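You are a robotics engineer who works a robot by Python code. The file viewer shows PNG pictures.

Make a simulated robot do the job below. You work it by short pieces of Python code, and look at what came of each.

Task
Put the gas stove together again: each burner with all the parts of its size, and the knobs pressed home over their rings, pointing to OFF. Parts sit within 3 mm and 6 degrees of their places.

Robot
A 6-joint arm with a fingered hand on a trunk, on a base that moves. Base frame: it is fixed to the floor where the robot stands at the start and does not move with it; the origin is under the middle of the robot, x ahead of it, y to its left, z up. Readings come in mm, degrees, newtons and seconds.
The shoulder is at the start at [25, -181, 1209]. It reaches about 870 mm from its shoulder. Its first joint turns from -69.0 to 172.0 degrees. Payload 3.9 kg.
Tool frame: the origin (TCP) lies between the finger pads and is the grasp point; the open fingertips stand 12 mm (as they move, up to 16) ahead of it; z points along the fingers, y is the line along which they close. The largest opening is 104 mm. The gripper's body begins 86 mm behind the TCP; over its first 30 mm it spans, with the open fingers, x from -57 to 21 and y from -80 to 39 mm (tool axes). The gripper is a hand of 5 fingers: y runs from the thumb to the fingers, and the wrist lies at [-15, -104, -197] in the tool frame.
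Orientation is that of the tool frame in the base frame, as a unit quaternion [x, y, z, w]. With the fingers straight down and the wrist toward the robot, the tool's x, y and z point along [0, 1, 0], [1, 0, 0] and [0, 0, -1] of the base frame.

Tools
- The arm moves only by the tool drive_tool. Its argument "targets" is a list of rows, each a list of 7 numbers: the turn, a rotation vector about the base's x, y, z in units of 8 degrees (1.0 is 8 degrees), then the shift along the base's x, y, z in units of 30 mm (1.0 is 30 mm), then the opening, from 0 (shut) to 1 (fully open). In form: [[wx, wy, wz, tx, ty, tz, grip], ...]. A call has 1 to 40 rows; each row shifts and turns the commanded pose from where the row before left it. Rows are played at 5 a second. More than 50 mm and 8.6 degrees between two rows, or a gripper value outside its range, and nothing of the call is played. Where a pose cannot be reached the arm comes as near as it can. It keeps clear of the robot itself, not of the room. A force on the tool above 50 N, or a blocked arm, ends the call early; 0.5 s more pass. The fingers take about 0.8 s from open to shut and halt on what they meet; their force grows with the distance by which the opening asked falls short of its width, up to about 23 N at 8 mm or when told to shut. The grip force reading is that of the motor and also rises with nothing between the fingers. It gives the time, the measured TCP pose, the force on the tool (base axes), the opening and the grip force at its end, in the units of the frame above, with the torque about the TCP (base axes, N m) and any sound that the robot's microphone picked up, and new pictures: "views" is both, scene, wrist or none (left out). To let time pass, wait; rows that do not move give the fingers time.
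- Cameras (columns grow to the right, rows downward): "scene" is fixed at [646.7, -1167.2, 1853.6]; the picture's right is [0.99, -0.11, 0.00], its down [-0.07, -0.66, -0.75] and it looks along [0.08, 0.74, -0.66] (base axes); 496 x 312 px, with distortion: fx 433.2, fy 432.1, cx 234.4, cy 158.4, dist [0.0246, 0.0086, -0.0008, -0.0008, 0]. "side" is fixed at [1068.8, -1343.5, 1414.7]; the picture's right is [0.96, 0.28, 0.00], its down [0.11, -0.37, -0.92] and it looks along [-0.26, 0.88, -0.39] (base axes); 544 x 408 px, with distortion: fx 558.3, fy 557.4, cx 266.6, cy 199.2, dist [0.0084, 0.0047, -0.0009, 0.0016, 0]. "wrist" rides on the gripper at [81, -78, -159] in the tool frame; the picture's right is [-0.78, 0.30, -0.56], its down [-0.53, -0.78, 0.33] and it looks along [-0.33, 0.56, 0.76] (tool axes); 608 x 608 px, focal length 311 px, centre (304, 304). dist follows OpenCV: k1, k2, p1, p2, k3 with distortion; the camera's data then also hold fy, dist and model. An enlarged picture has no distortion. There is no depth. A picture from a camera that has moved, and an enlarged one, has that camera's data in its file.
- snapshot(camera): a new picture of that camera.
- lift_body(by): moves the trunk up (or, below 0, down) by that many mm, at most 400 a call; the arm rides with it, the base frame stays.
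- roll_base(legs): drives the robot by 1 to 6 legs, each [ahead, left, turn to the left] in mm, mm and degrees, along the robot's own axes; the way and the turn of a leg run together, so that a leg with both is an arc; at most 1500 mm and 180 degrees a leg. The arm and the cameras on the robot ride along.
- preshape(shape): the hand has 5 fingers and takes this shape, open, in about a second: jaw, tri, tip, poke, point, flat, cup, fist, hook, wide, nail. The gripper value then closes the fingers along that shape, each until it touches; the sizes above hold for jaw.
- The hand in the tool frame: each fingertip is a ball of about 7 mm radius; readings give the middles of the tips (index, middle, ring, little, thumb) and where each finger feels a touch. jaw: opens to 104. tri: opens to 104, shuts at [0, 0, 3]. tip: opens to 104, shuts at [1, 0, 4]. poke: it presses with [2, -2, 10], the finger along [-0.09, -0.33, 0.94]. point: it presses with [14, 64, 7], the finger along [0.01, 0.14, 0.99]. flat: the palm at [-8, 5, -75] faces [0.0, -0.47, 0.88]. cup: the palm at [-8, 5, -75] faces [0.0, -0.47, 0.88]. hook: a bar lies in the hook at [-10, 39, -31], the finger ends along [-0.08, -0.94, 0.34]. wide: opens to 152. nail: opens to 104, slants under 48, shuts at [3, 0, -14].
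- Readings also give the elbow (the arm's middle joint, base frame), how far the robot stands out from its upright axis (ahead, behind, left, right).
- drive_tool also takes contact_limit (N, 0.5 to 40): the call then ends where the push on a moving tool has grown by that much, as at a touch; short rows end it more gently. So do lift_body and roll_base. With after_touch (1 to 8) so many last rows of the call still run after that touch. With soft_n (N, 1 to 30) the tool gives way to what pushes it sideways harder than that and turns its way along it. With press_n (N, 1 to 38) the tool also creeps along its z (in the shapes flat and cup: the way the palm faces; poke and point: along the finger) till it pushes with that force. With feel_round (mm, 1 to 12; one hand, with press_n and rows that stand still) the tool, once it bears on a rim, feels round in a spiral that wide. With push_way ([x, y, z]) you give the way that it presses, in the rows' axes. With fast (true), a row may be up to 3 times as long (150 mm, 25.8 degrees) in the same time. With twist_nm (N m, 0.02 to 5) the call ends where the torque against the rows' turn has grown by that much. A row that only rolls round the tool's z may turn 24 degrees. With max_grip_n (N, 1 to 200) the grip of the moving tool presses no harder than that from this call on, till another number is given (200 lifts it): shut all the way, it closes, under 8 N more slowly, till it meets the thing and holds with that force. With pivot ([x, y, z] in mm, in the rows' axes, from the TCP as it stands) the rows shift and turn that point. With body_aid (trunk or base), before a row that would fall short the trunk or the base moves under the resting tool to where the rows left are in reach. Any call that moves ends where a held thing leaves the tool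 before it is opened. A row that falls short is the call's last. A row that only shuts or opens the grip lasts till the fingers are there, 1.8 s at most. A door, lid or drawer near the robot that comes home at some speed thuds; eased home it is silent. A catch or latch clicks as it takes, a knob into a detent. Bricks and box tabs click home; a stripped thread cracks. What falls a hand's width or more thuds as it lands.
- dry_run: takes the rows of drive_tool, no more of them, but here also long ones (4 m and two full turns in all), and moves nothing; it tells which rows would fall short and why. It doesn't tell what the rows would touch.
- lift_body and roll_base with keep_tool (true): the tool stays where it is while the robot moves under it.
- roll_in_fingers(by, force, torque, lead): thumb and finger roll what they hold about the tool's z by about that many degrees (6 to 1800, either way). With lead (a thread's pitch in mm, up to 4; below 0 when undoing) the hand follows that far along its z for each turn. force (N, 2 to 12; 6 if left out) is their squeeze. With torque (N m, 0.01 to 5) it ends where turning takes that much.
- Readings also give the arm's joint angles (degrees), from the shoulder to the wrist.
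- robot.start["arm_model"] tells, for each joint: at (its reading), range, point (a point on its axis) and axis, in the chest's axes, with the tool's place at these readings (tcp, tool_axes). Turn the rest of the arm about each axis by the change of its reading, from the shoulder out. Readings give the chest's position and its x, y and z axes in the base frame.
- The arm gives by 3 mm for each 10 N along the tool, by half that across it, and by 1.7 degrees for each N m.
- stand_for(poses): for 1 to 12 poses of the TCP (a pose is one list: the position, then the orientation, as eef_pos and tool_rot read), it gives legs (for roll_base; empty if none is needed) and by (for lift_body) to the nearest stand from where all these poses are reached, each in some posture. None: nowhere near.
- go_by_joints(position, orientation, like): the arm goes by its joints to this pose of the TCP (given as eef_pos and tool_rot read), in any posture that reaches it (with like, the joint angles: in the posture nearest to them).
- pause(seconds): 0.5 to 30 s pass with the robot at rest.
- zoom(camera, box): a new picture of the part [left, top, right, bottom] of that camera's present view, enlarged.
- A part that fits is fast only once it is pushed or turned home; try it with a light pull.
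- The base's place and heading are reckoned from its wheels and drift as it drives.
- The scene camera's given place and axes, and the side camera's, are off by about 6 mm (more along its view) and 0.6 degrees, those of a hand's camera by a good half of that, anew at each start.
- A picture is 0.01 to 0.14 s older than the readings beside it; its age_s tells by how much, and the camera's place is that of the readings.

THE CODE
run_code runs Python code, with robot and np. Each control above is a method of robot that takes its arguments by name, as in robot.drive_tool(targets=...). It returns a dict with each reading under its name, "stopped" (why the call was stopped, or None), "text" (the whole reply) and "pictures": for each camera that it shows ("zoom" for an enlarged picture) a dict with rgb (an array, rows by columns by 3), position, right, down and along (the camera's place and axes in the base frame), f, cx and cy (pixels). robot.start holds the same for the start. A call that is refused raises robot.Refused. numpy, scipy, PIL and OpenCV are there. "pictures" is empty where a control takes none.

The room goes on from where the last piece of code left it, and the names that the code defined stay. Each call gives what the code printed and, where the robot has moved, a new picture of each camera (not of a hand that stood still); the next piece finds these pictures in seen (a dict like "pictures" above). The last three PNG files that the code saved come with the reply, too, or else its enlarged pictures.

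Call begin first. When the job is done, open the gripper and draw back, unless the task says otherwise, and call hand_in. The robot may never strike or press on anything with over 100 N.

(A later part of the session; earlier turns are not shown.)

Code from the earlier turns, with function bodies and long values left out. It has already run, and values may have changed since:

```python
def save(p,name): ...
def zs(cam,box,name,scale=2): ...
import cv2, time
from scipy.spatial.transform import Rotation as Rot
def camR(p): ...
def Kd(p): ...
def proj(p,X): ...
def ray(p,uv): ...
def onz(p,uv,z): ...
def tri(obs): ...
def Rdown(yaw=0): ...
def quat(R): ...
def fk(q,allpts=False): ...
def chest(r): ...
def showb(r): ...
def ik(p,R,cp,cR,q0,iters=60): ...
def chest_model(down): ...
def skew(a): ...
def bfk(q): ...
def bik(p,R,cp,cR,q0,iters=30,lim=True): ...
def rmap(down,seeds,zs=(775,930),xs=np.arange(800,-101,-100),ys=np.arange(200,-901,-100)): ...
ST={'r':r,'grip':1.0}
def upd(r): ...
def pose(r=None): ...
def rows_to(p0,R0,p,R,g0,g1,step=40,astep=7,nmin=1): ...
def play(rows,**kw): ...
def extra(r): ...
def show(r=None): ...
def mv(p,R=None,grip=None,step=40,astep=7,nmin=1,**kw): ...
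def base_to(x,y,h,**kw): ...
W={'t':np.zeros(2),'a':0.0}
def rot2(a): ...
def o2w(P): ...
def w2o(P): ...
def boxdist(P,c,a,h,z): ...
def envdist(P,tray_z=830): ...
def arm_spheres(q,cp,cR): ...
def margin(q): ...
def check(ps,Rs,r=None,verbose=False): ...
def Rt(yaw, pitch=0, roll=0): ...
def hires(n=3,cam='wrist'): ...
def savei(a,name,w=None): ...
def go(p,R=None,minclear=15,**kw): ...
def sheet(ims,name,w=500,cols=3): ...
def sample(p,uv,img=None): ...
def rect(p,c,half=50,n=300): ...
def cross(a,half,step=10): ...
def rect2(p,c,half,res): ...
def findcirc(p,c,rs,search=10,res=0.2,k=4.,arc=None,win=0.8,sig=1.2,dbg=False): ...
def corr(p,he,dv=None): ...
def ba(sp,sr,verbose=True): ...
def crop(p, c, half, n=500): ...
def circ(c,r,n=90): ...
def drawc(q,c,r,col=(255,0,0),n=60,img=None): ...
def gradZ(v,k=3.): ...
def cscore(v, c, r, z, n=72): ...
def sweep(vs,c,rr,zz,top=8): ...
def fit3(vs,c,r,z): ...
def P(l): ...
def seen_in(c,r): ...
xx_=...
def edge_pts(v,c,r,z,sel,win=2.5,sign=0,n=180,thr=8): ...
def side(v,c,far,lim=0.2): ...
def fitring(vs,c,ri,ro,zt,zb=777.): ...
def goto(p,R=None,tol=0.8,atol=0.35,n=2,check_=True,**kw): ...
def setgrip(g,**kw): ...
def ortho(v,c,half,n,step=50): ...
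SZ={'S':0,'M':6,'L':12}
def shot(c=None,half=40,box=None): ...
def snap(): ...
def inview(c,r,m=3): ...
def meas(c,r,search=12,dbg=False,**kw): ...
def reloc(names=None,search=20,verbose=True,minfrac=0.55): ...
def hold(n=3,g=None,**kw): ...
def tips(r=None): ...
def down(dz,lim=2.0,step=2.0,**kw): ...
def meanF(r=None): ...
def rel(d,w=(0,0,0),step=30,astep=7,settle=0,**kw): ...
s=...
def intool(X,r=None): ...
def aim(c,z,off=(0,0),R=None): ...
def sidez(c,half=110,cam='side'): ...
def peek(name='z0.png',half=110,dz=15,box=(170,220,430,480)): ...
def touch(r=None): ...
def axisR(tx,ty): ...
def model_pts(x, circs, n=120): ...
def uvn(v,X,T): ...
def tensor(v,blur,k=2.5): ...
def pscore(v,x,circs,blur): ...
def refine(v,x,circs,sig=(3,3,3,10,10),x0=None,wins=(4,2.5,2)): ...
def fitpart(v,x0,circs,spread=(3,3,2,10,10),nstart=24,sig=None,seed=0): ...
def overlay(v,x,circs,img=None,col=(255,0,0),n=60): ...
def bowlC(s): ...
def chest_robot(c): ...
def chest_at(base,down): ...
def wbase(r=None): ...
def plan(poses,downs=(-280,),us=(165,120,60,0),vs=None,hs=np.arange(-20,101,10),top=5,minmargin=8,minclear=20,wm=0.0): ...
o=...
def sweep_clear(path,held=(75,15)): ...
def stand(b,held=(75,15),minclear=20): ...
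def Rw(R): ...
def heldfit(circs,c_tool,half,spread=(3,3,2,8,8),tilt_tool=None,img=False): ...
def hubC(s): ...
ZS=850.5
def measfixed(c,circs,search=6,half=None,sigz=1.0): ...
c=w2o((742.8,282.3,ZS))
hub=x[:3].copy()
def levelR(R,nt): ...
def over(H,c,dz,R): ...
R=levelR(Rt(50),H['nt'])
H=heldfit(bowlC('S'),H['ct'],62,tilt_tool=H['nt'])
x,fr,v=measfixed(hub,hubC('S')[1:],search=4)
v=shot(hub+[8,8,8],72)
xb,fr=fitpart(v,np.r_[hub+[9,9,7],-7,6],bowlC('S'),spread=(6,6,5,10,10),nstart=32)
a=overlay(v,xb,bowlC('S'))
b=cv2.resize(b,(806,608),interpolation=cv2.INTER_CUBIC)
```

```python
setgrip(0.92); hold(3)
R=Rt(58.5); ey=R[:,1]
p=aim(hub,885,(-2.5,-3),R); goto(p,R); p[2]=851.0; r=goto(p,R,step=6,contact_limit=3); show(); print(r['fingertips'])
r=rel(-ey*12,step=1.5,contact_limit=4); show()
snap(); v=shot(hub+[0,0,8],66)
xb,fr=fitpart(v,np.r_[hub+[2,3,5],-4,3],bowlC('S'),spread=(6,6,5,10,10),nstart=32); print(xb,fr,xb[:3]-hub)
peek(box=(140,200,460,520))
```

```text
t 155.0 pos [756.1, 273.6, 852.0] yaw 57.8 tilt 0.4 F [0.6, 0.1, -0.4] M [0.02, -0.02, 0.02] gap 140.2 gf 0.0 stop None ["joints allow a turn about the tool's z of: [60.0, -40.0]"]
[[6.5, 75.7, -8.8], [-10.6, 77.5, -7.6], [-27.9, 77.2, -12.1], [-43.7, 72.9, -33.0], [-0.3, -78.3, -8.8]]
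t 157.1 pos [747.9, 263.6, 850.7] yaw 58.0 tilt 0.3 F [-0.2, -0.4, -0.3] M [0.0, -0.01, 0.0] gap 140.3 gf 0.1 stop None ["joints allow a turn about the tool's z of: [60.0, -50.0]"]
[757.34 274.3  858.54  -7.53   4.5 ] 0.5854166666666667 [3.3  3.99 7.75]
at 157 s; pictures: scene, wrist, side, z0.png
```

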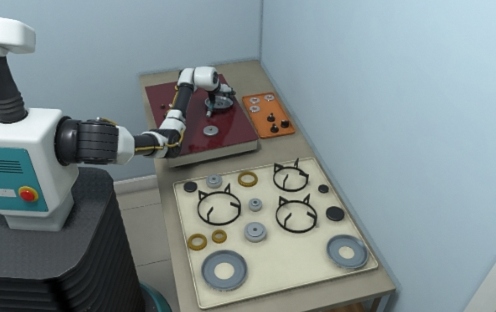

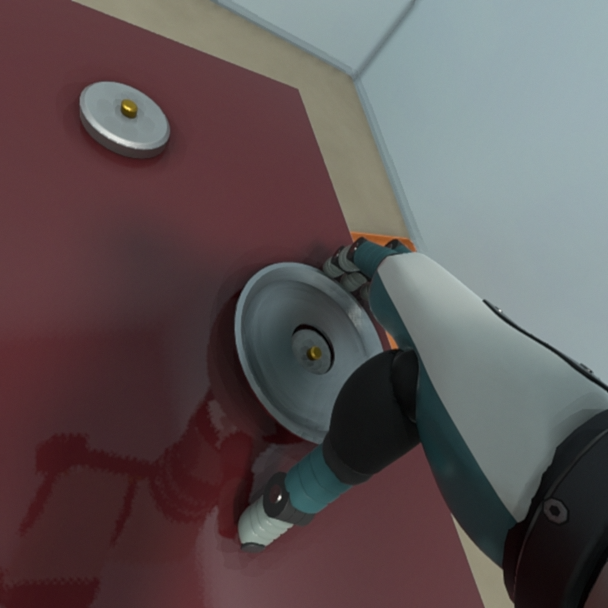

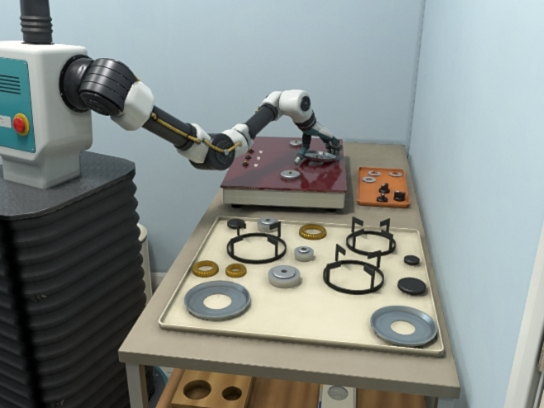

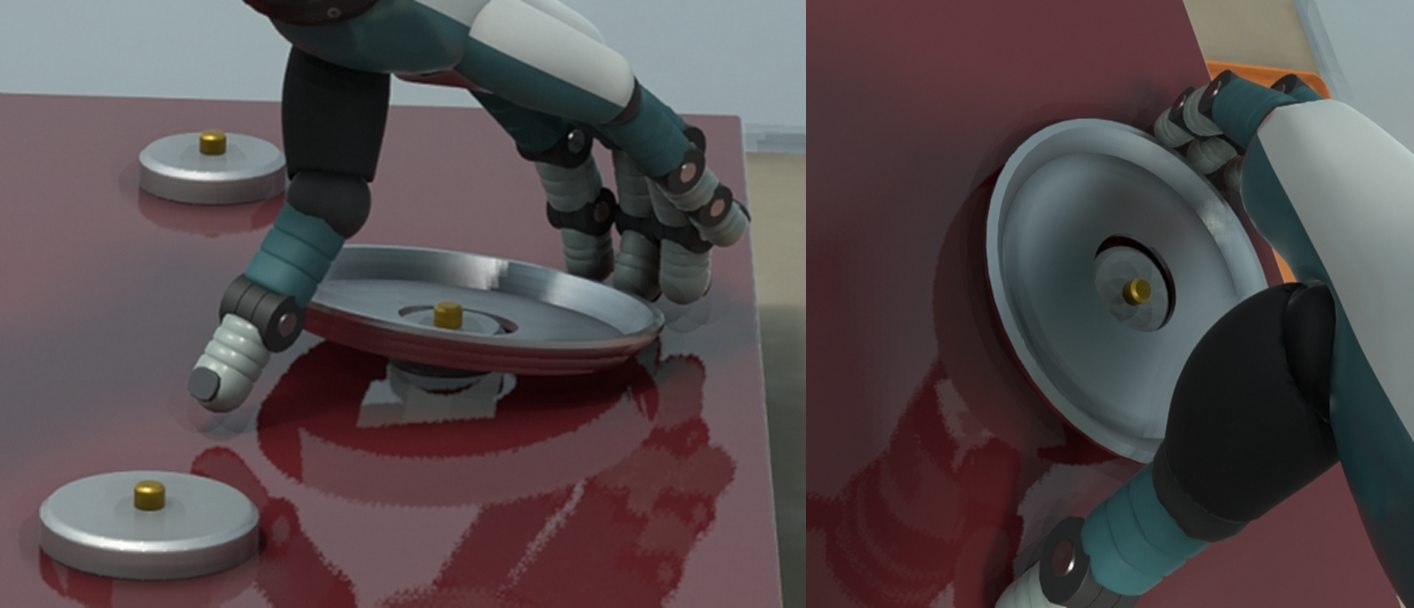

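```python
d=-(xb[:3]-hub); d[2]=0; d*=0.95
r=rel(d,step=0.8,contact_limit=3,settle=2); show()
snap(); v=shot(hub+[0,0,8],66)
xb,fr=fitpart(v,np.r_[hub+[0,0,3],-3,2],bowlC('S'),spread=(4,4,6,8,8),nstart=32); print(xb,fr,xb[:3]-hub)
peek(box=(140,200,460,520))
```

```text
t 159.1 pos [745.2, 260.5, 851.1] yaw 57.8 tilt 0.3 F [0.5, 0.1, -0.4] M [0.01, -0.02, -0.02] gap 140.3 gf 0.0 stop None ['mean force: [-0.14, -0.56, 0.06]', "joints allow a turn about the tool's z of: [70.0, -50.0]"]
[753.76 270.89 851.02   0.03  -0.06] 0.5875 [-0.28  0.58  0.22]
at 159 s; pictures: scene, wrist, side, z0.png
```

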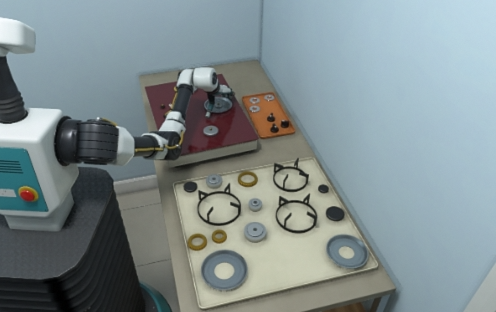

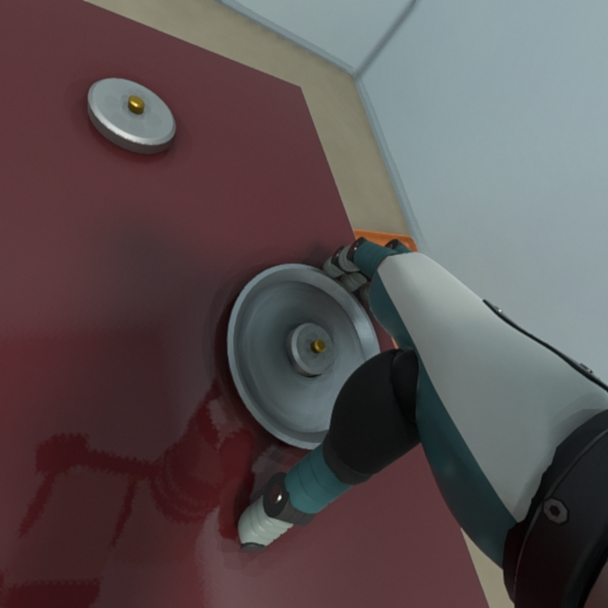

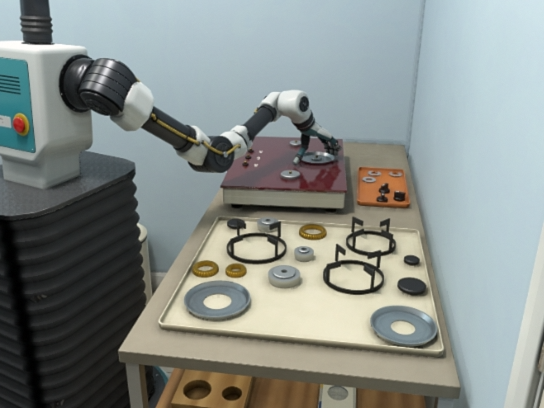

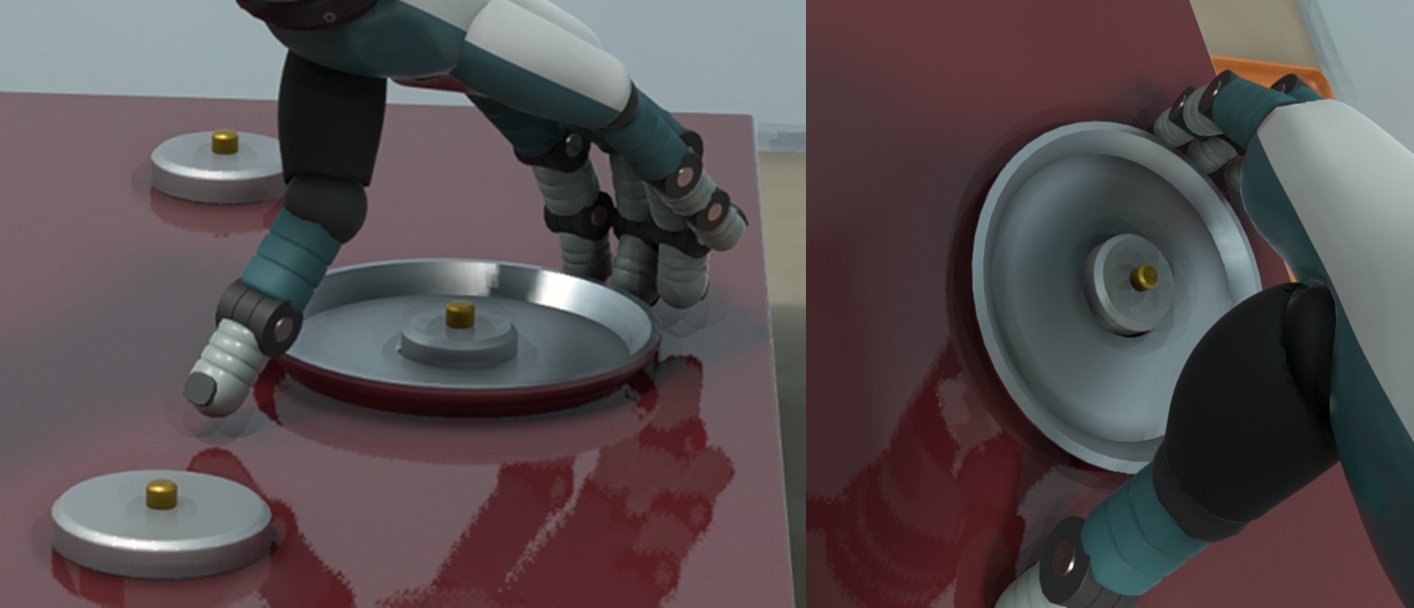

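```python
rel(ey*5); rel((0,0,45),step=15); r=upd(robot.preshape(shape='nail')); ST['grip']=1; setgrip(0.45)
for p,R in [((880,230,900),Rt(30)),((900,150,890),Rt(20)),((850,260,900),Rt(45))]:
    check([p],[R],verbose=True)
goto((900,170,895),Rt(25)); snap()
v1=shot(w2o((940,390,778)),85); v2=shot(w2o((975,225,790)),70)
savei(np.hstack([v1['rgb'],v2['rgb']]),'z0.png',1500)
```

```text
[880 230 900] err 0.0 margin 31 clear 90 [ 69.  23.   0.  33.  -8. -66.  30.]
[900 150 890] err 0.0 margin 36 clear 79 [ 52.  31.   0.  58.  -2. -79.  39.]
[850 260 900] err 0.0 margin 32 clear 101 [ 69.  22.   0.  34.  -0. -64.  16.]
at 166 s; pictures: scene, wrist, side, z0.png
```

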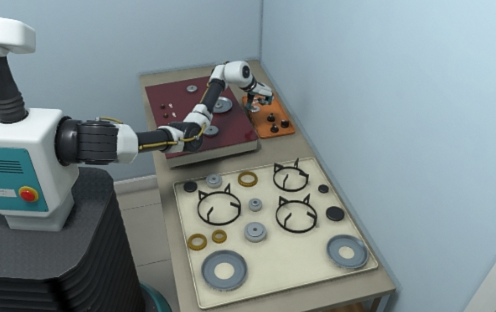

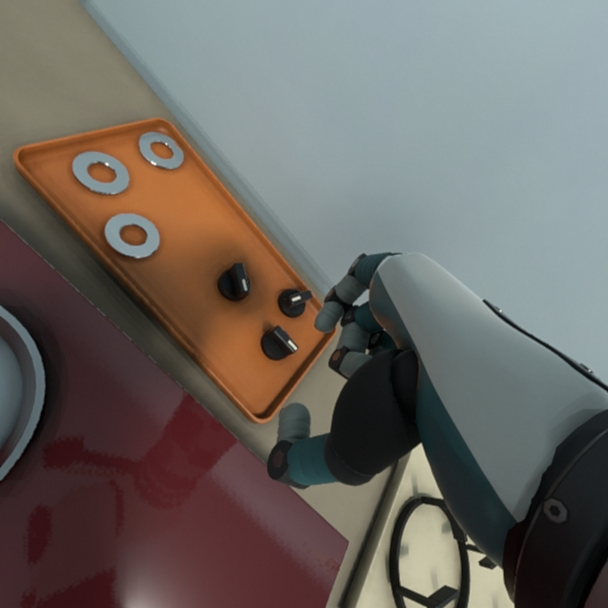

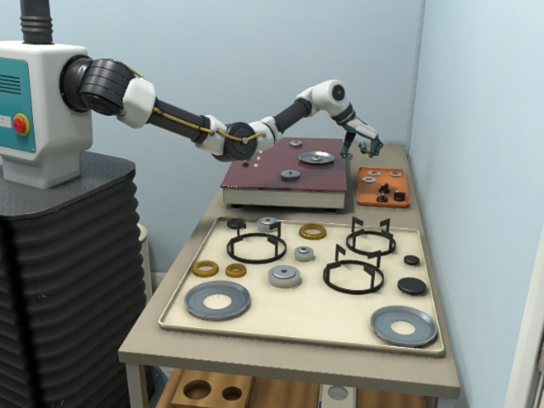

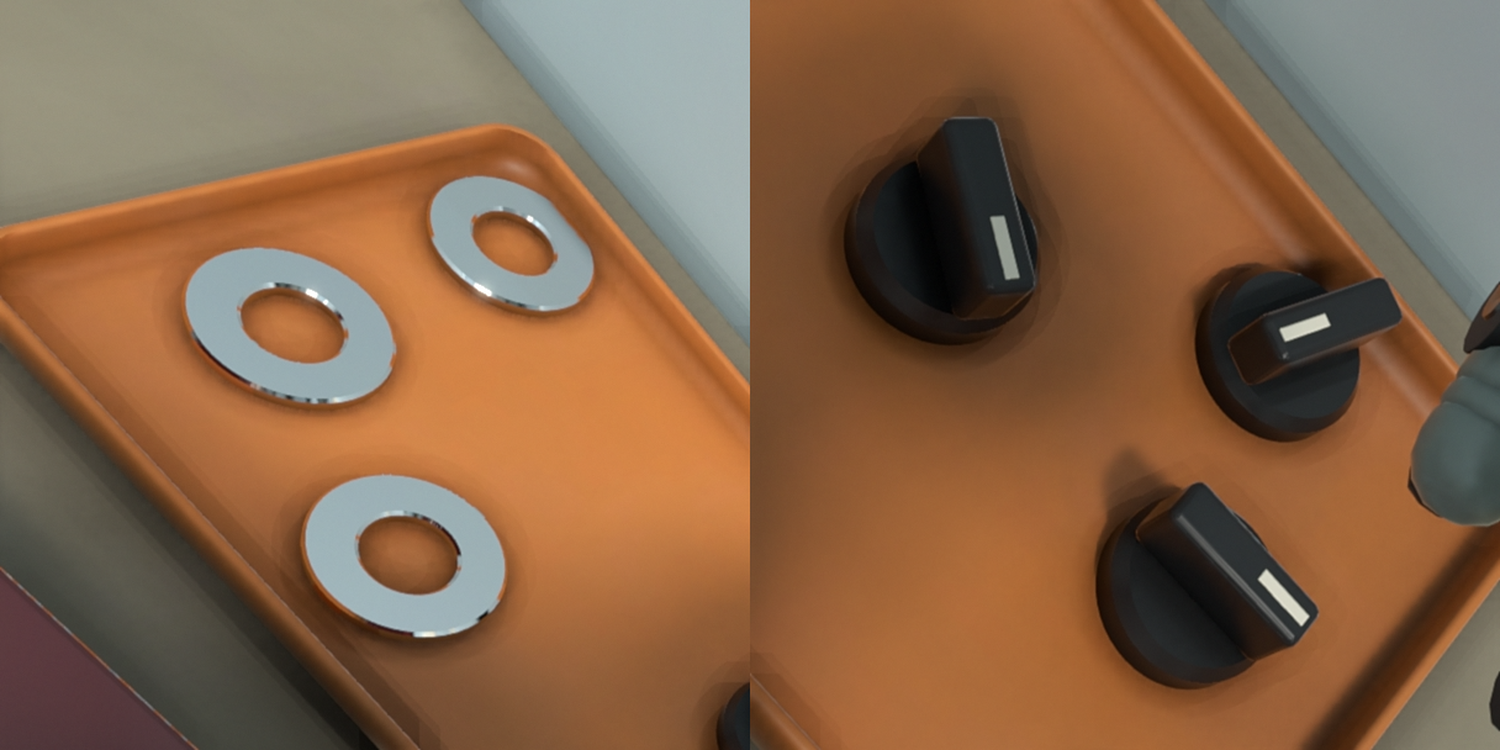

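```python
A1=[shot(w2o((905,349,779)),32),shot(w2o((960,262,790)),36),v1,v2]
goto((960,270,870),Rt(35)); snap(); show()
A2=[shot(w2o((905,349,779)),32),shot(w2o((960,262,790)),36),shot(w2o((940,390,778)),85),shot(w2o((975,225,790)),70)]
for v in (A1[0],A2[0]):
    for rs_ in (np.arange(19,23,.25),np.arange(9.5,12.5,.25)):
        o=findcirc(v,w2o((905,349,779)),rs_,10); print(o['c'],o['r'],o['frac'])
xx_,s=fit3([A1[0],A2[0]],o['c'],o['r'],779); print(xx_,s)
P(sweep([A1[0],A2[0]],xx_[:2],np.arange(8,25,.1),np.arange(772,785,0.2)))
savei(np.vstack([np.hstack([A1[0]['rgb'],A2[0]['rgb']]),np.hstack([A1[1]['rgb'],A2[1]['rgb']])]),'z0.png')
```

```text
Traceback (most recent call last):
  File "code42", line 3, in <module>
    goto((960,270,870),Rt(35)); snap(); show()
    ~~~~^^^^^^^^^^^^^^^^^^^^^^
  File "code23", line 5, in goto
    r=go(p,R,**kw) if check_ else mv(p,R,**kw)
      ~~^^^^^^^^^^
  File "code15", line 5, in go
    if E>2 or C<minclear: raise RuntimeError('path bad err %.1f margin %.0f clear %.0f'%(E,M,C))
                          ^^^^^^^^^^^^^^^^^^^^^^^^^^^^^^^^^^^^^^^^^^^^^^^^^^^^^^^^^^^^^^^^^^^^^^
RuntimeError: path bad err 90.4 margin 0 clear 121
at 166 s; pictures: 423_zoom.png, 424_zoom.png
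```

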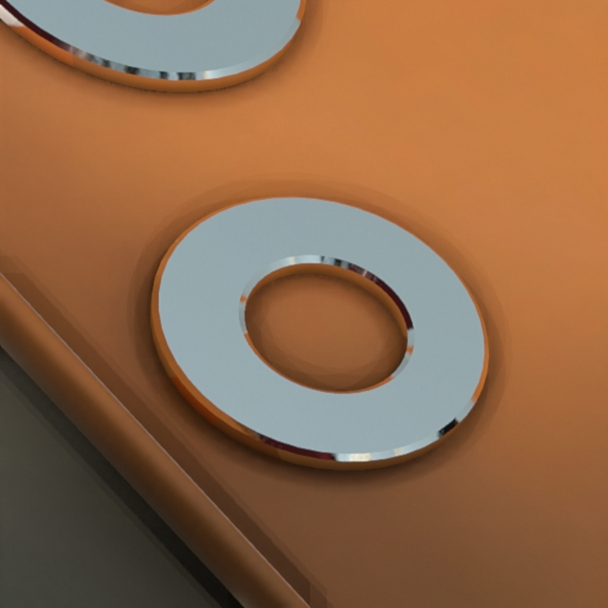

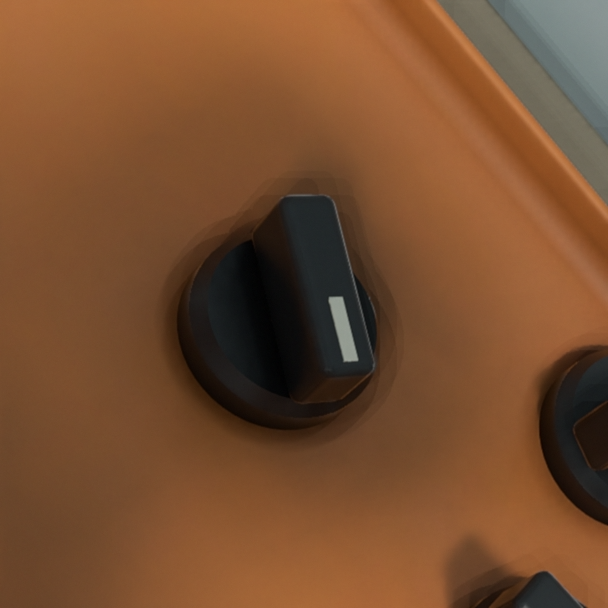

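```python
for nm,c in [('ring1',(905,349)),('ring2',(914,413)),('ring3',(981,424)),('knobA',(960,262)),('knobC',(1006,213))]:
    for yaw in {'ring1':(-60,-30,50,75,90),'ring2':(-30,0,30,60),'ring3':(-30,0,45,60),'knobA':(-22,),'knobC':(75,)}[nm]:
        print(nm,yaw,end=' : '); plan([((c[0],c[1],z),Rt(yaw)) for z in (900,782)],downs=(-280,-218,-150),us=(170,120),top=1,minclear=10)
```

```text
ring1 -60 : [ 180.  -56.  100. -150.] margin 19 clear 33 sing 23 [-46. 114.   0.  48. 114. -80. 127.]
ring1 -30 : [ 152.  142.   60. -280.] margin 18 clear 26 sing 68 [ 48.  22.   0.  45. -20. -81.  77.]
ring1 50 : [ 166.   43.   70. -280.] margin 41 clear 36 sing 73 [ 31.  42.   0.  64.  35. -59.   3.]
ring1 75 : [ 159.   93.   70. -280.] margin 44 clear 49 sing 52 [ 30.  52.   0.  58.  65. -62. -34.]
ring1 90 : [ 159.   93.   70. -218.] margin 29 clear 45 sing 43 [ 37.  58.   0.  60.  76. -74. -46.]
ring2 -30 : [ 150.  154.   70. -280.] margin 19 clear 25 sing 51 [ 49.  30.   0.  38. -15. -79.  81.]
ring2 0 : [ 150.  154.   60. -280.] margin 32 clear 29 sing 69 [ 48.  22.   0.  45. -11. -66.  50.]
ring2 30 : [ 157.  105.   70. -280.] margin 38 clear 31 sing 76 [ 36.  37.   0.  58.  17. -60.  24.]
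ring2 60 : [ 150.  154.   70. -280.] margin 46 clear 49 sing 56 [ 29.  50.   0.  60.  53. -57. -15.]
ring3 -30 : [ 150.  156.   80. -218.] margin 25 clear 36 sing 24 [ 58.  47.   0.  27.  -7. -75.  75.]
ring3 0 : [ 150.  156.   80. -280.] margin 33 clear 42 sing 33 [ 40.  48.   0.  35.  10. -57.  52.]
ring3 45 : [ 157.  106.   80. -218.] margin 43 clear 47 sing 33 [ 39.  59.   0.  47.  48. -57.  -1.]
ring3 60 : [ 157.  106.   80. -218.] margin 27 clear 39 sing 11 [ 56.  57.   0.  29.  53. -60. -32.]
knobA -22 : [ 151.  148.   60. -280.] margin 25 clear 28 sing 66 [ 40.  35.   0.  49.  -5. -73.  65.]
knobC 75 : [ 172.   -5.   70. -150.] margin 22 clear 25 sing 17 [ 62.  61.   0.  41.  64. -79. -47.]
at 166 s; pictures: none, as the robot has not moved
```

```python
goto((880,-60,930),Rt(40)); stand((152,135,70),held=(65,10)); show()
goto((900,290,900),Rt(50)); reloc(['hubS','hubM','hubL'],search=30)
A2=[shot(w2o((905,349,779)),36),shot(w2o((914,413,779)),36),shot(w2o((981,424,779)),36)]
goto((920,330,860),Rt(10)); snap()
A3=[shot(w2o((905,349,779)),36),shot(w2o((914,413,779)),36),shot(w2o((981,424,779)),36)]
sheet([v['rgb'] for v in A2+A3],'z0.png',450)
```

```text
Traceback (most recent call last):
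  File "code44", line 2, in <module>
    goto((880,-60,930),Rt(40)); stand((152,135,70),held=(65,10)); show()
    ~~~~^^^^^^^^^^^^^^^^^^^^^^
  File "code23", line 5, in goto
    r=go(p,R,**kw) if check_ else mv(p,R,**kw)
      ~~^^^^^^^^^^
  File "code15", line 5, in go
    if E>2 or C<minclear: raise RuntimeError('path bad err %.1f margin %.0f clear %.0f'%(E,M,C))
                          ^^^^^^^^^^^^^^^^^^^^^^^^^^^^^^^^^^^^^^^^^^^^^^^^^^^^^^^^^^^^^^^^^^^^^^
RuntimeError: path bad err 198.5 margin 24 clear 90
at 166 s; pictures: none, as the robot has not moved
```

```python
goto((870,150,925),Rt(40)); stand((152,135,70),held=(65,10)); show()
goto((880,330,900),Rt(60)); reloc(['hubS','hubM','hubL'],search=30)
A2=[shot(w2o((905,349,779)),36),shot(w2o((914,413,779)),36),shot(w2o((981,424,779)),36)]
goto((930,340,860),Rt(10)); snap()
A3=[shot(w2o((905,349,779)),36),shot(w2o((914,413,779)),36),shot(w2o((981,424,779)),36)]
sheet([v['rgb'] for v in A2+A3],'z0.png',450)
```

```text
stand [148.2 135.8  69.3] u 166 sweep 19 53 None gap 46.2 gf 0.1
t 172.0 pos [877.9, 473.7, 926.3] yaw 31.7 tilt 0.5 F [-0.5, -0.4, -0.1] M [0.03, 0.02, 0.02] gap 46.2 gf 0.1 stop None []
Traceback (most recent call last):
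  File "code45", line 3, in <module>
    goto((880,330,900),Rt(60)); reloc(['hubS','hubM','hubL'],search=30)
    ~~~~^^^^^^^^^^^^^^^^^^^^^^
  File "code23", line 5, in goto
    r=go(p,R,**kw) if check_ else mv(p,R,**kw)
      ~~^^^^^^^^^^
  File "code15", line 5, in go
    if E>2 or C<minclear: raise RuntimeError('path bad err %.1f margin %.0f clear %.0f'%(E,M,C))
                          ^^^^^^^^^^^^^^^^^^^^^^^^^^^^^^^^^^^^^^^^^^^^^^^^^^^^^^^^^^^^^^^^^^^^^^
RuntimeError: path bad err 45.0 margin 34 clear 67
at 172 s; pictures: scene, wrist, side
```

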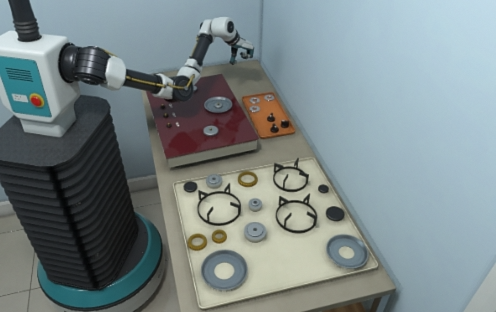

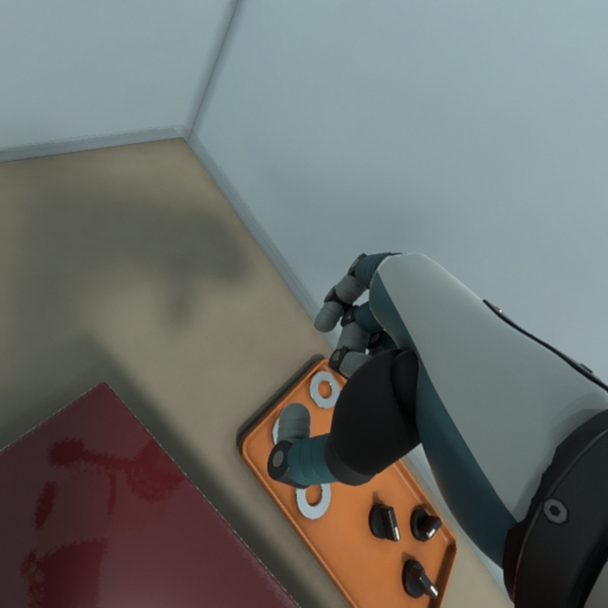

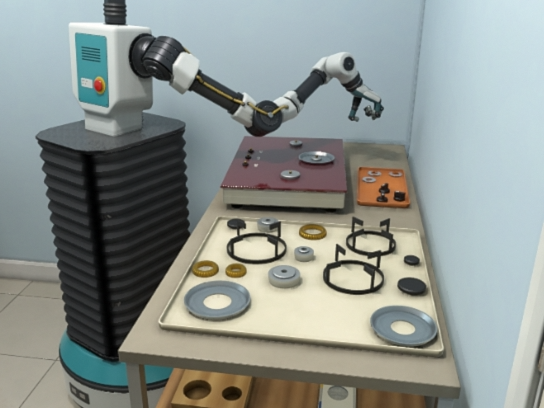

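```python
def localmap(base,down,xs,ys,zs,yw=(-30,0,30,60,90)):
    cp,cR=chest_at(base,down); G=np.array([(x,y,w) for y in ys for x in xs for w in yw]); Rs=np.array([Rt(w) for w in G[:,2]])
    print('base',base,down,'yaws',yw); out=[]
    for z in zs:
        q,e=bik(np.c_[G[:,:2],np.full(len(G),z)],Rs,cp,cR,[35.,30,0,95,15,-85,10],iters=35)
        Sx,rad=arm_spheres(q,cp,cR); C=(envdist(Sx)-rad).min(1)
        ch=np.where((e<1)&(margin(q)>4),np.where(C>15,'#','c'),'.').reshape(len(ys),len(xs),len(yw)); out.append(ch)
    print('     '+'   |   '.join(' '.join('%-*d'%(len(yw),x) for x in xs) for z in zs))
    for i,y in enumerate(ys): print('%4d'%y,'   |   '.join(' '.join(''.join(ch[i,j]) for j in range(len(xs))) for ch in out))
for h in (69,60,50): localmap((148,136,h),-280,[850,900,950,1000],[480,420,350,280,210],(900,782))
```

```text
base (148, 136, 69) -280 yaws (-30, 0, 30, 60, 90)
     850   900   950   1000    |   850   900   950   1000 
 480 ##### ####. .##.. .....   |   #cc## .###. ..... .....
 420 ##### ##### .###. .....   |   ccc## ####. .##.. .....
 350 ##..# ##### ####. .##..   |   cc### ##### ####. .....
 280 #.... #...# ##.## ####.   |   c#..# ##### ####. .##..
 210 ..... ..... #...# ##.#.   |   #.... #...# ####. ##...
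base (148, 136, 60) -280 yaws (-30, 0, 30, 60, 90)
     850   900   950   1000    |   850   900   950   1000 
 480 ##### .###. ..... .....   |   .###. ..#.. ..... .....
 420 ##### ##### .###. .....   |   #cc## .###. ..... .....
 350 ##### ##### ####. .##..   |   ccc## #c### .###. .....
 280 ##### ##### ####. ###..   |   cc### cc### ####. .##..
 210 #.... ##..# ####. ####.   |   c#### c#### ####. ###..
base (148, 136, 50) -280 yaws (-30, 0, 30, 60, 90)
     850   900   950   1000    |   850   900   950   1000 
 480 .###. ..#.. ..... .....   |   .###. ..... ..... .....
 420 ##### .###. ..... .....   |   .###. .##.. ..... .....
 350 ##### ##### .###. .....   |   #cc## ####. ..#.. .....
 280 #c### ##### ####. .##..   |   cccc# #cc#. .##.. .....
 210 c#### ##### ####. ###..   |   ccc## cc### ####. .#...
at 172 s; pictures: none, as the robot has not moved
```

```python
goto((915,370,880),Rt(45)); snap()
o=meas(w2o((905,349,779)),21,25); print(o2w(o['c']),o['r'],o['frac']); off=o['c']-w2o((905,349,779)); print(off)
A2=[shot(w2o((905,349,779))+off,32),shot(w2o((914,413,779))+off,32),shot(w2o((981,424,779))+off,36)]
goto((950,330,850),Rt(-5)); snap()
A3=[shot(w2o((905,349,779))+off,32),shot(w2o((914,413,779))+off,32),shot(w2o((981,424,779))+off,36)]
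reloc(['hubS'],search=25)
sheet([v['rgb'] for v in A2+A3],'z0.png',450)
RING={}
for k,c in enumerate([(905,349,779),(914,413,779),(981,424,779)]):
    o=findcirc(A3[k],w2o(c),np.arange(20,22.1,.25),12); xx_,s=fit3([A2[k],A3[k]],o['c'],o['r'],779); print(k,xx_,s,o2w(xx_[:3])[:2]); RING[k]=xx_
    if k<2: P(sweep([A2[k],A3[k]],xx_[:2],np.arange(8,25,.1),np.arange(772,785,0.2)))
```

```text
[904.52 345.98 779.  ] 21.41266216365379 0.8722222222222222
[-0.49 -3.02  0.  ]
reloc: nothing
0 [914.89 331.77  21.28 779.43] 0.5874598642510189 [903.38 344.21]
[(21.3, 779.4, 0.59), (10.9, 776.6, 0.53), (10.7, 778.4, 0.53), (11.5, 779.2, 0.51), (22.1, 777.4, 0.51), (9.7, 778.4, 0.44), (9.0, 775.6, 0.41), (8.8, 780.6, 0.41)]
1 [926.65 395.32  21.35 778.98] 0.6088390856199271 [914.94 407.8 ]
[(11.5, 779.6, 0.63), (10.6, 778.2, 0.62), (21.3, 779.0, 0.61), (22.2, 778.2, 0.59), (11.1, 781.4, 0.56), (10.9, 775.0, 0.55), (9.9, 781.0, 0.45), (8.7, 778.6, 0.42)]
2 [996.67 405.75  21.59 775.94] 0.6231093268627947 [984.92 418.45]
at 177 s; pictures: scene, wrist, side, z0.png
```

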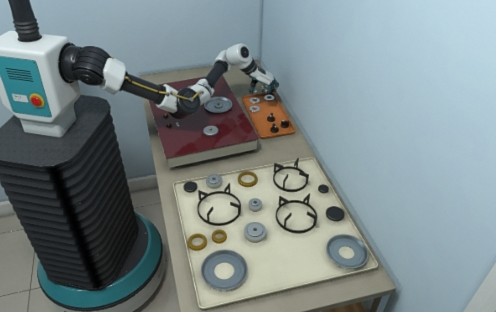

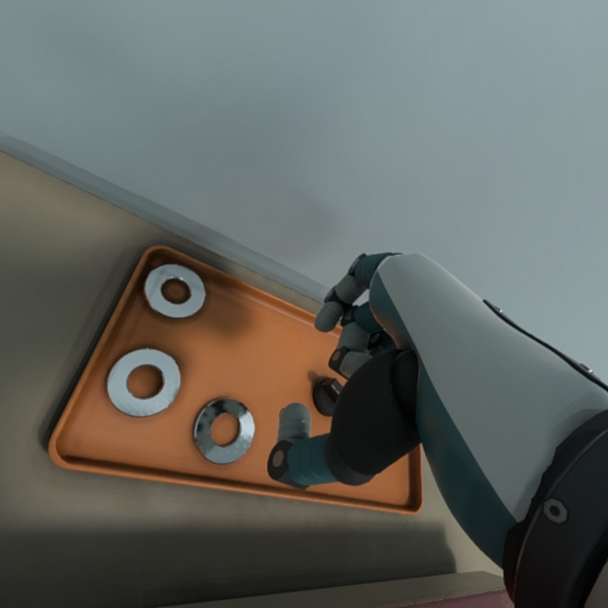

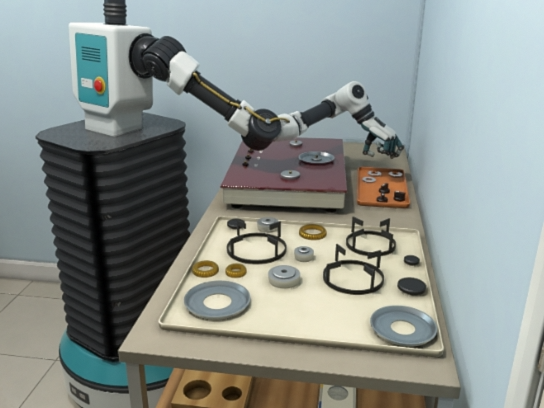

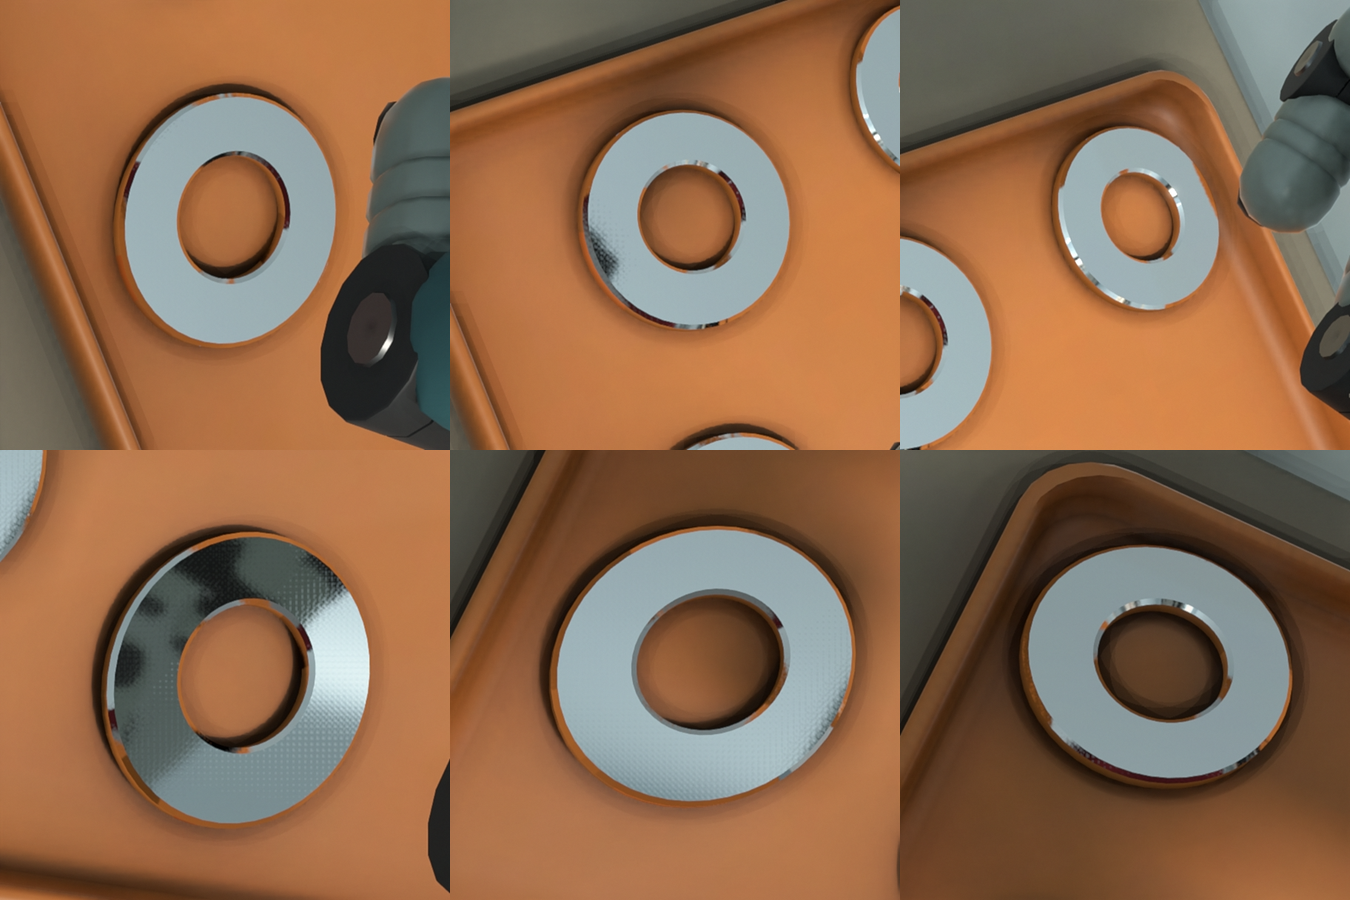

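```python
v=shot(box=[30,220,370,560])
savei(np.hstack([ortho(v,(955,350,776.3),110,750,step=20),ortho(v,(955,350,789),110,750,step=20)]),'z0.png'); print(v['position'],W)
```

```text
[ 883.73  414.76 1008.34] {'t': array([-10.44,   9.5 ]), 'a': np.float64(0.18448193802016102)}
at 177 s; pictures: z0.png
```

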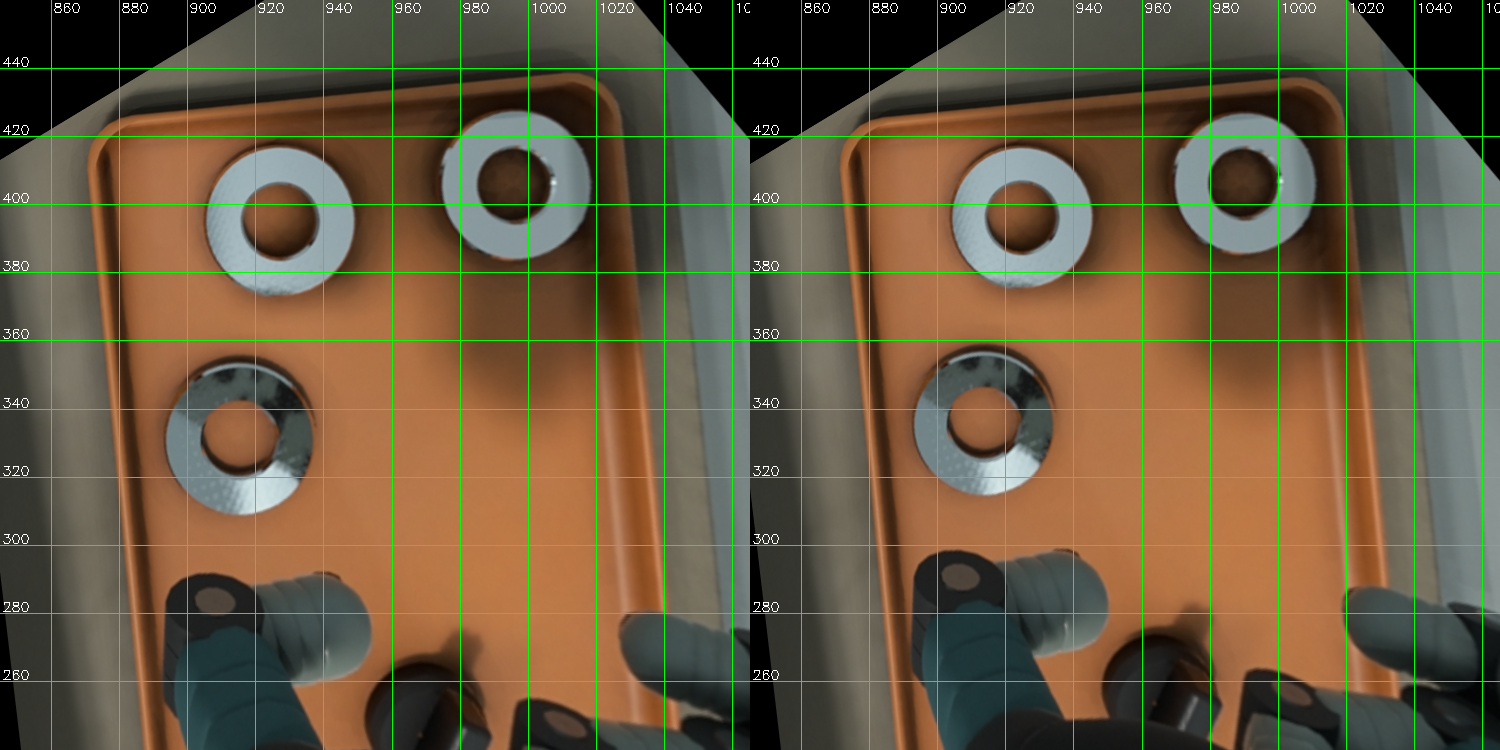

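```python
goto((930,350,850),Rt(10,12)); r=upd(robot.preshape(shape='poke')); ST['grip']=1; r=hold(3); show(); print(r['fingertips'])
for c in [(915,332),(926,395),(997,406),(952,345)]:
    R=Rt(10,12); check([np.array([c[0],c[1],776+7])-R@np.array([2,0,3])],[R],verbose=True)
peek(dz=30)
```

```text
t 182.0 pos [930.5, 349.8, 849.5] yaw 10.1 tilt 11.6 F [-0.1, -0.1, -0.5] M [0.01, -0.01, 0.01] gap 0.0 gf 0.0 stop None ['mean force: [-0.02, -0.03, 0.05]', "joints allow a turn about the tool's z of: [90.0, -110.0]"]
[[3.0, -1.0, 2.7], [-8.2, -2.8, -47.2], [-25.4, -6.6, -55.0], [-37.0, -8.4, -62.5], [6.6, -4.3, -40.9]]
[915. 330. 786.] err 0.0 margin 53 clear -2 [  9.  46.   0.  82.   3. -62.  65.]
[926. 393. 786.] err 0.0 margin 54 clear -8 [ 26.  36.   0.  68.  -6. -61.  56.]
[997. 404. 786.] err 0.0 margin 34 clear 6 [ 46.  35.   0.  36.  -9. -44.  48.]
[952. 343. 786.] err 0.0 margin 58 clear 1 [ 19.  43.   0.  70.   2. -57.  58.]
at 182 s; pictures: scene, wrist, side, z0.png
```

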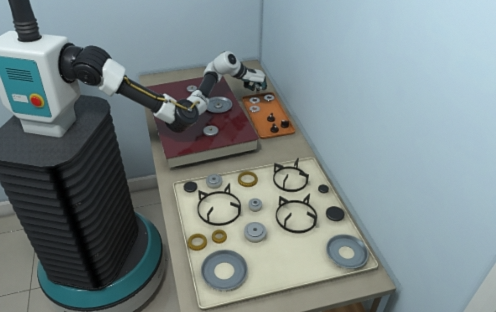

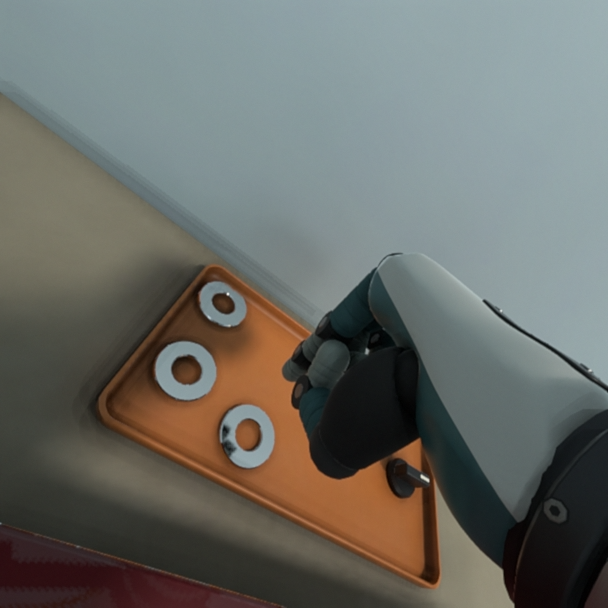

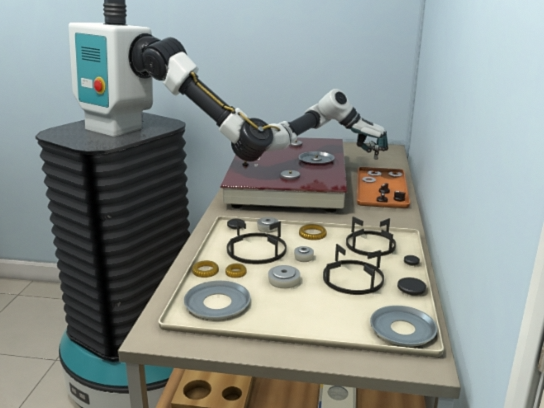

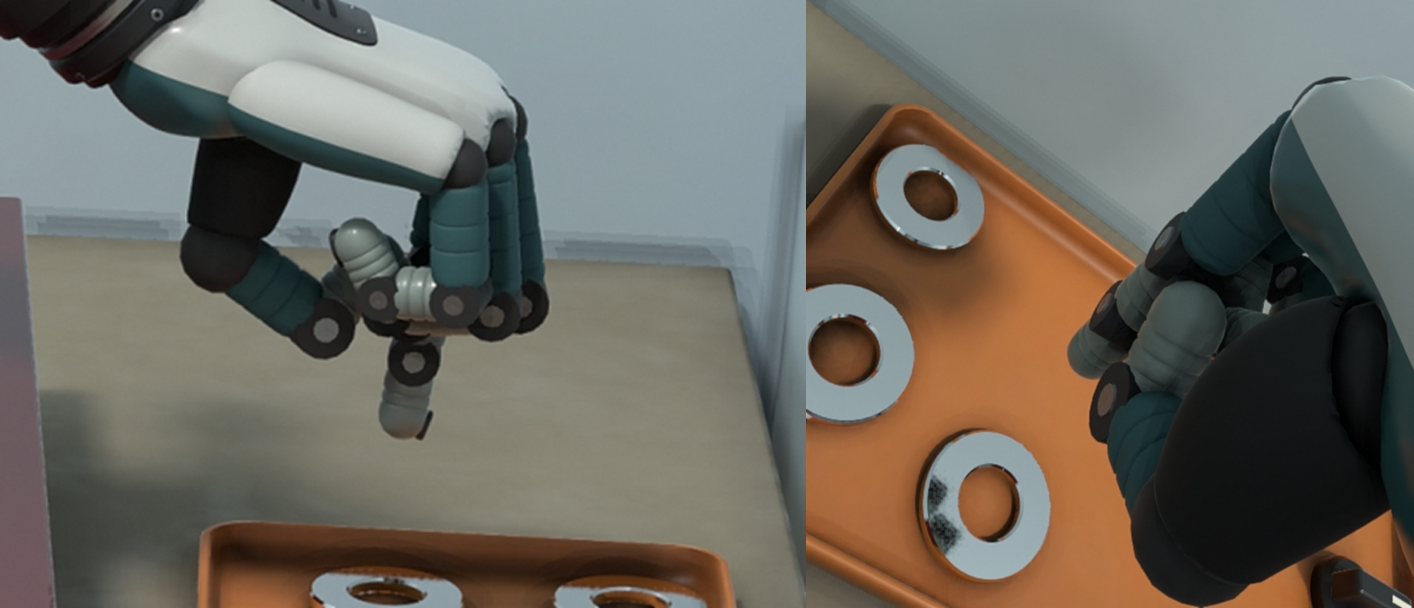

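```python
def table(cs,z,opts,downs,base=None):
    base=wbase() if base is None else base
    for d in downs:
        cp,cR=chest_at(base,d)
        for o in opts:
            R=Rt(*o); Pp=np.array([o2w((c[0],c[1],z)) for c in cs])
            q,e=bik(Pp,np.tile(R,(len(cs),1,1)),cp,cR,[35.,30,0,95,15,-85,10],iters=35); Sx,rad=arm_spheres(q,cp,cR); C=(envdist(Sx)-rad).min(1)
            print(d,o,['%3.0f/%2.0f'%(c,m) if ee<1 else '  -   ' for c,m,ee in zip(C,margin(q),e)])
table([(915,332),(926,395),(997,406),(952,345)],784,[(10,0),(30,0),(50,0),(10,8),(30,8),(30,15)],(-280,-320,-360))
```

```text
-280 (10, 0) [' 25/46', ' 23/48', '  -   ', ' 31/51']
-280 (30, 0) [' 31/57', ' 32/55', '  -   ', ' 44/58']
-280 (50, 0) [' 37/64', ' 49/57', '  -   ', ' 52/56']
-280 (10, 8) ['  9/51', '  4/53', ' 21/22', ' 13/56']
-280 (30, 8) [' 16/62', ' 15/62', ' 46/30', ' 24/67']
-280 (30, 15) ['-10/61', ' -1/65', ' 14/41', ' -3/70']
-320 (10, 0) [' 29/52', ' 36/45', '  -   ', ' 39/46']
-320 (30, 0) [' 31/61', ' 40/49', '  -   ', ' 49/49']
-320 (50, 0) [' 37/64', ' 50/46', '  -   ', ' 52/42']
-320 (10, 8) [' 10/58', ' 13/51', '  -   ', ' 13/53']
-320 (30, 8) [' 16/70', ' 21/57', '  -   ', ' 27/57']
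-320 (30, 15) [' -7/69', '  0/60', '  -   ', '  1/60']
-360 (10, 0) [' 29/54', ' 36/28', '  -   ', ' 39/30']
-360 (30, 0) [' 31/57', ' 40/35', '  -   ', ' 49/34']
-360 (50, 0) [' 37/53', ' 50/25', '  -   ', '  -   ']
-360 (10, 8) [' 10/58', ' 11/38', '  -   ', ' 13/40']
-360 (30, 8) [' 16/62', ' 21/45', '  -   ', ' 29/45']
-360 (30, 15) [' -5/63', '  1/48', '  -   ', '  4/49']
at 182 s; pictures: none, as the robot has not moved
```

```python
ZT=776.3
def ringC(): return [(21.3,3.0),(11.5,3.0),(10.7,2.2)]
def findring(c,search=6):
    c=np.array([c[0],c[1],ZT+3]); snap(); v=shot(c,22+search+3)
    x,fr=fitpart(v,np.r_[c[:2],ZT,0,0],ringC(),spread=(search,search,0.7,0.05,0.05),nstart=12); return x,fr,v
TIP=np.array([3,-1,2.7])
def drag(c,t,R,lift=45):
    c=np.array([c[0],c[1],0.]); t=np.array([t[0],t[1],0.]); d=(t-c)/np.linalg.norm(t-c)
    s=c+d*2; s[2]=ZT+7
    goto(s+[0,0,lift]-R@TIP,R); goto(s+[0,0,8]-R@TIP,R,step=15); r=down(12,lim=2.5,step=1.5); print('tip z',tips()[0],r['stopped'] is not None)
    rel((0,0,0.8)); r=rel((t-c)+d*3.5,step=5,contact_limit=5); show(); rel(-d*2.5); rel((0,0,lift),step=15)
drag(RING[0][:2],(952,345),Rt(30))
x,fr,v=findring((952,345),10); print(x,fr)
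savei(overlay(v,x,ringC()),'z0.png',400)
```

```text
tip z [918.84 334.01 782.9 ] True
t 190.9 pos [960.3, 345.8, 783.9] yaw 29.6 tilt 0.1 F [0.1, -0.4, 1.1] M [0.02, 0.01, 0.0] gap 0.0 gf 0.1 stop None ['touch: [[4.4, 2.5, 10.7], -, -, -, -]', "joints allow a turn about the tool's z of: [60.0, -40.0]"]
[954.22 345.19 776.02  -0.01  -0.01] 0.9388888888888889
at 193 s; pictures: scene, wrist, side, z0.png
```

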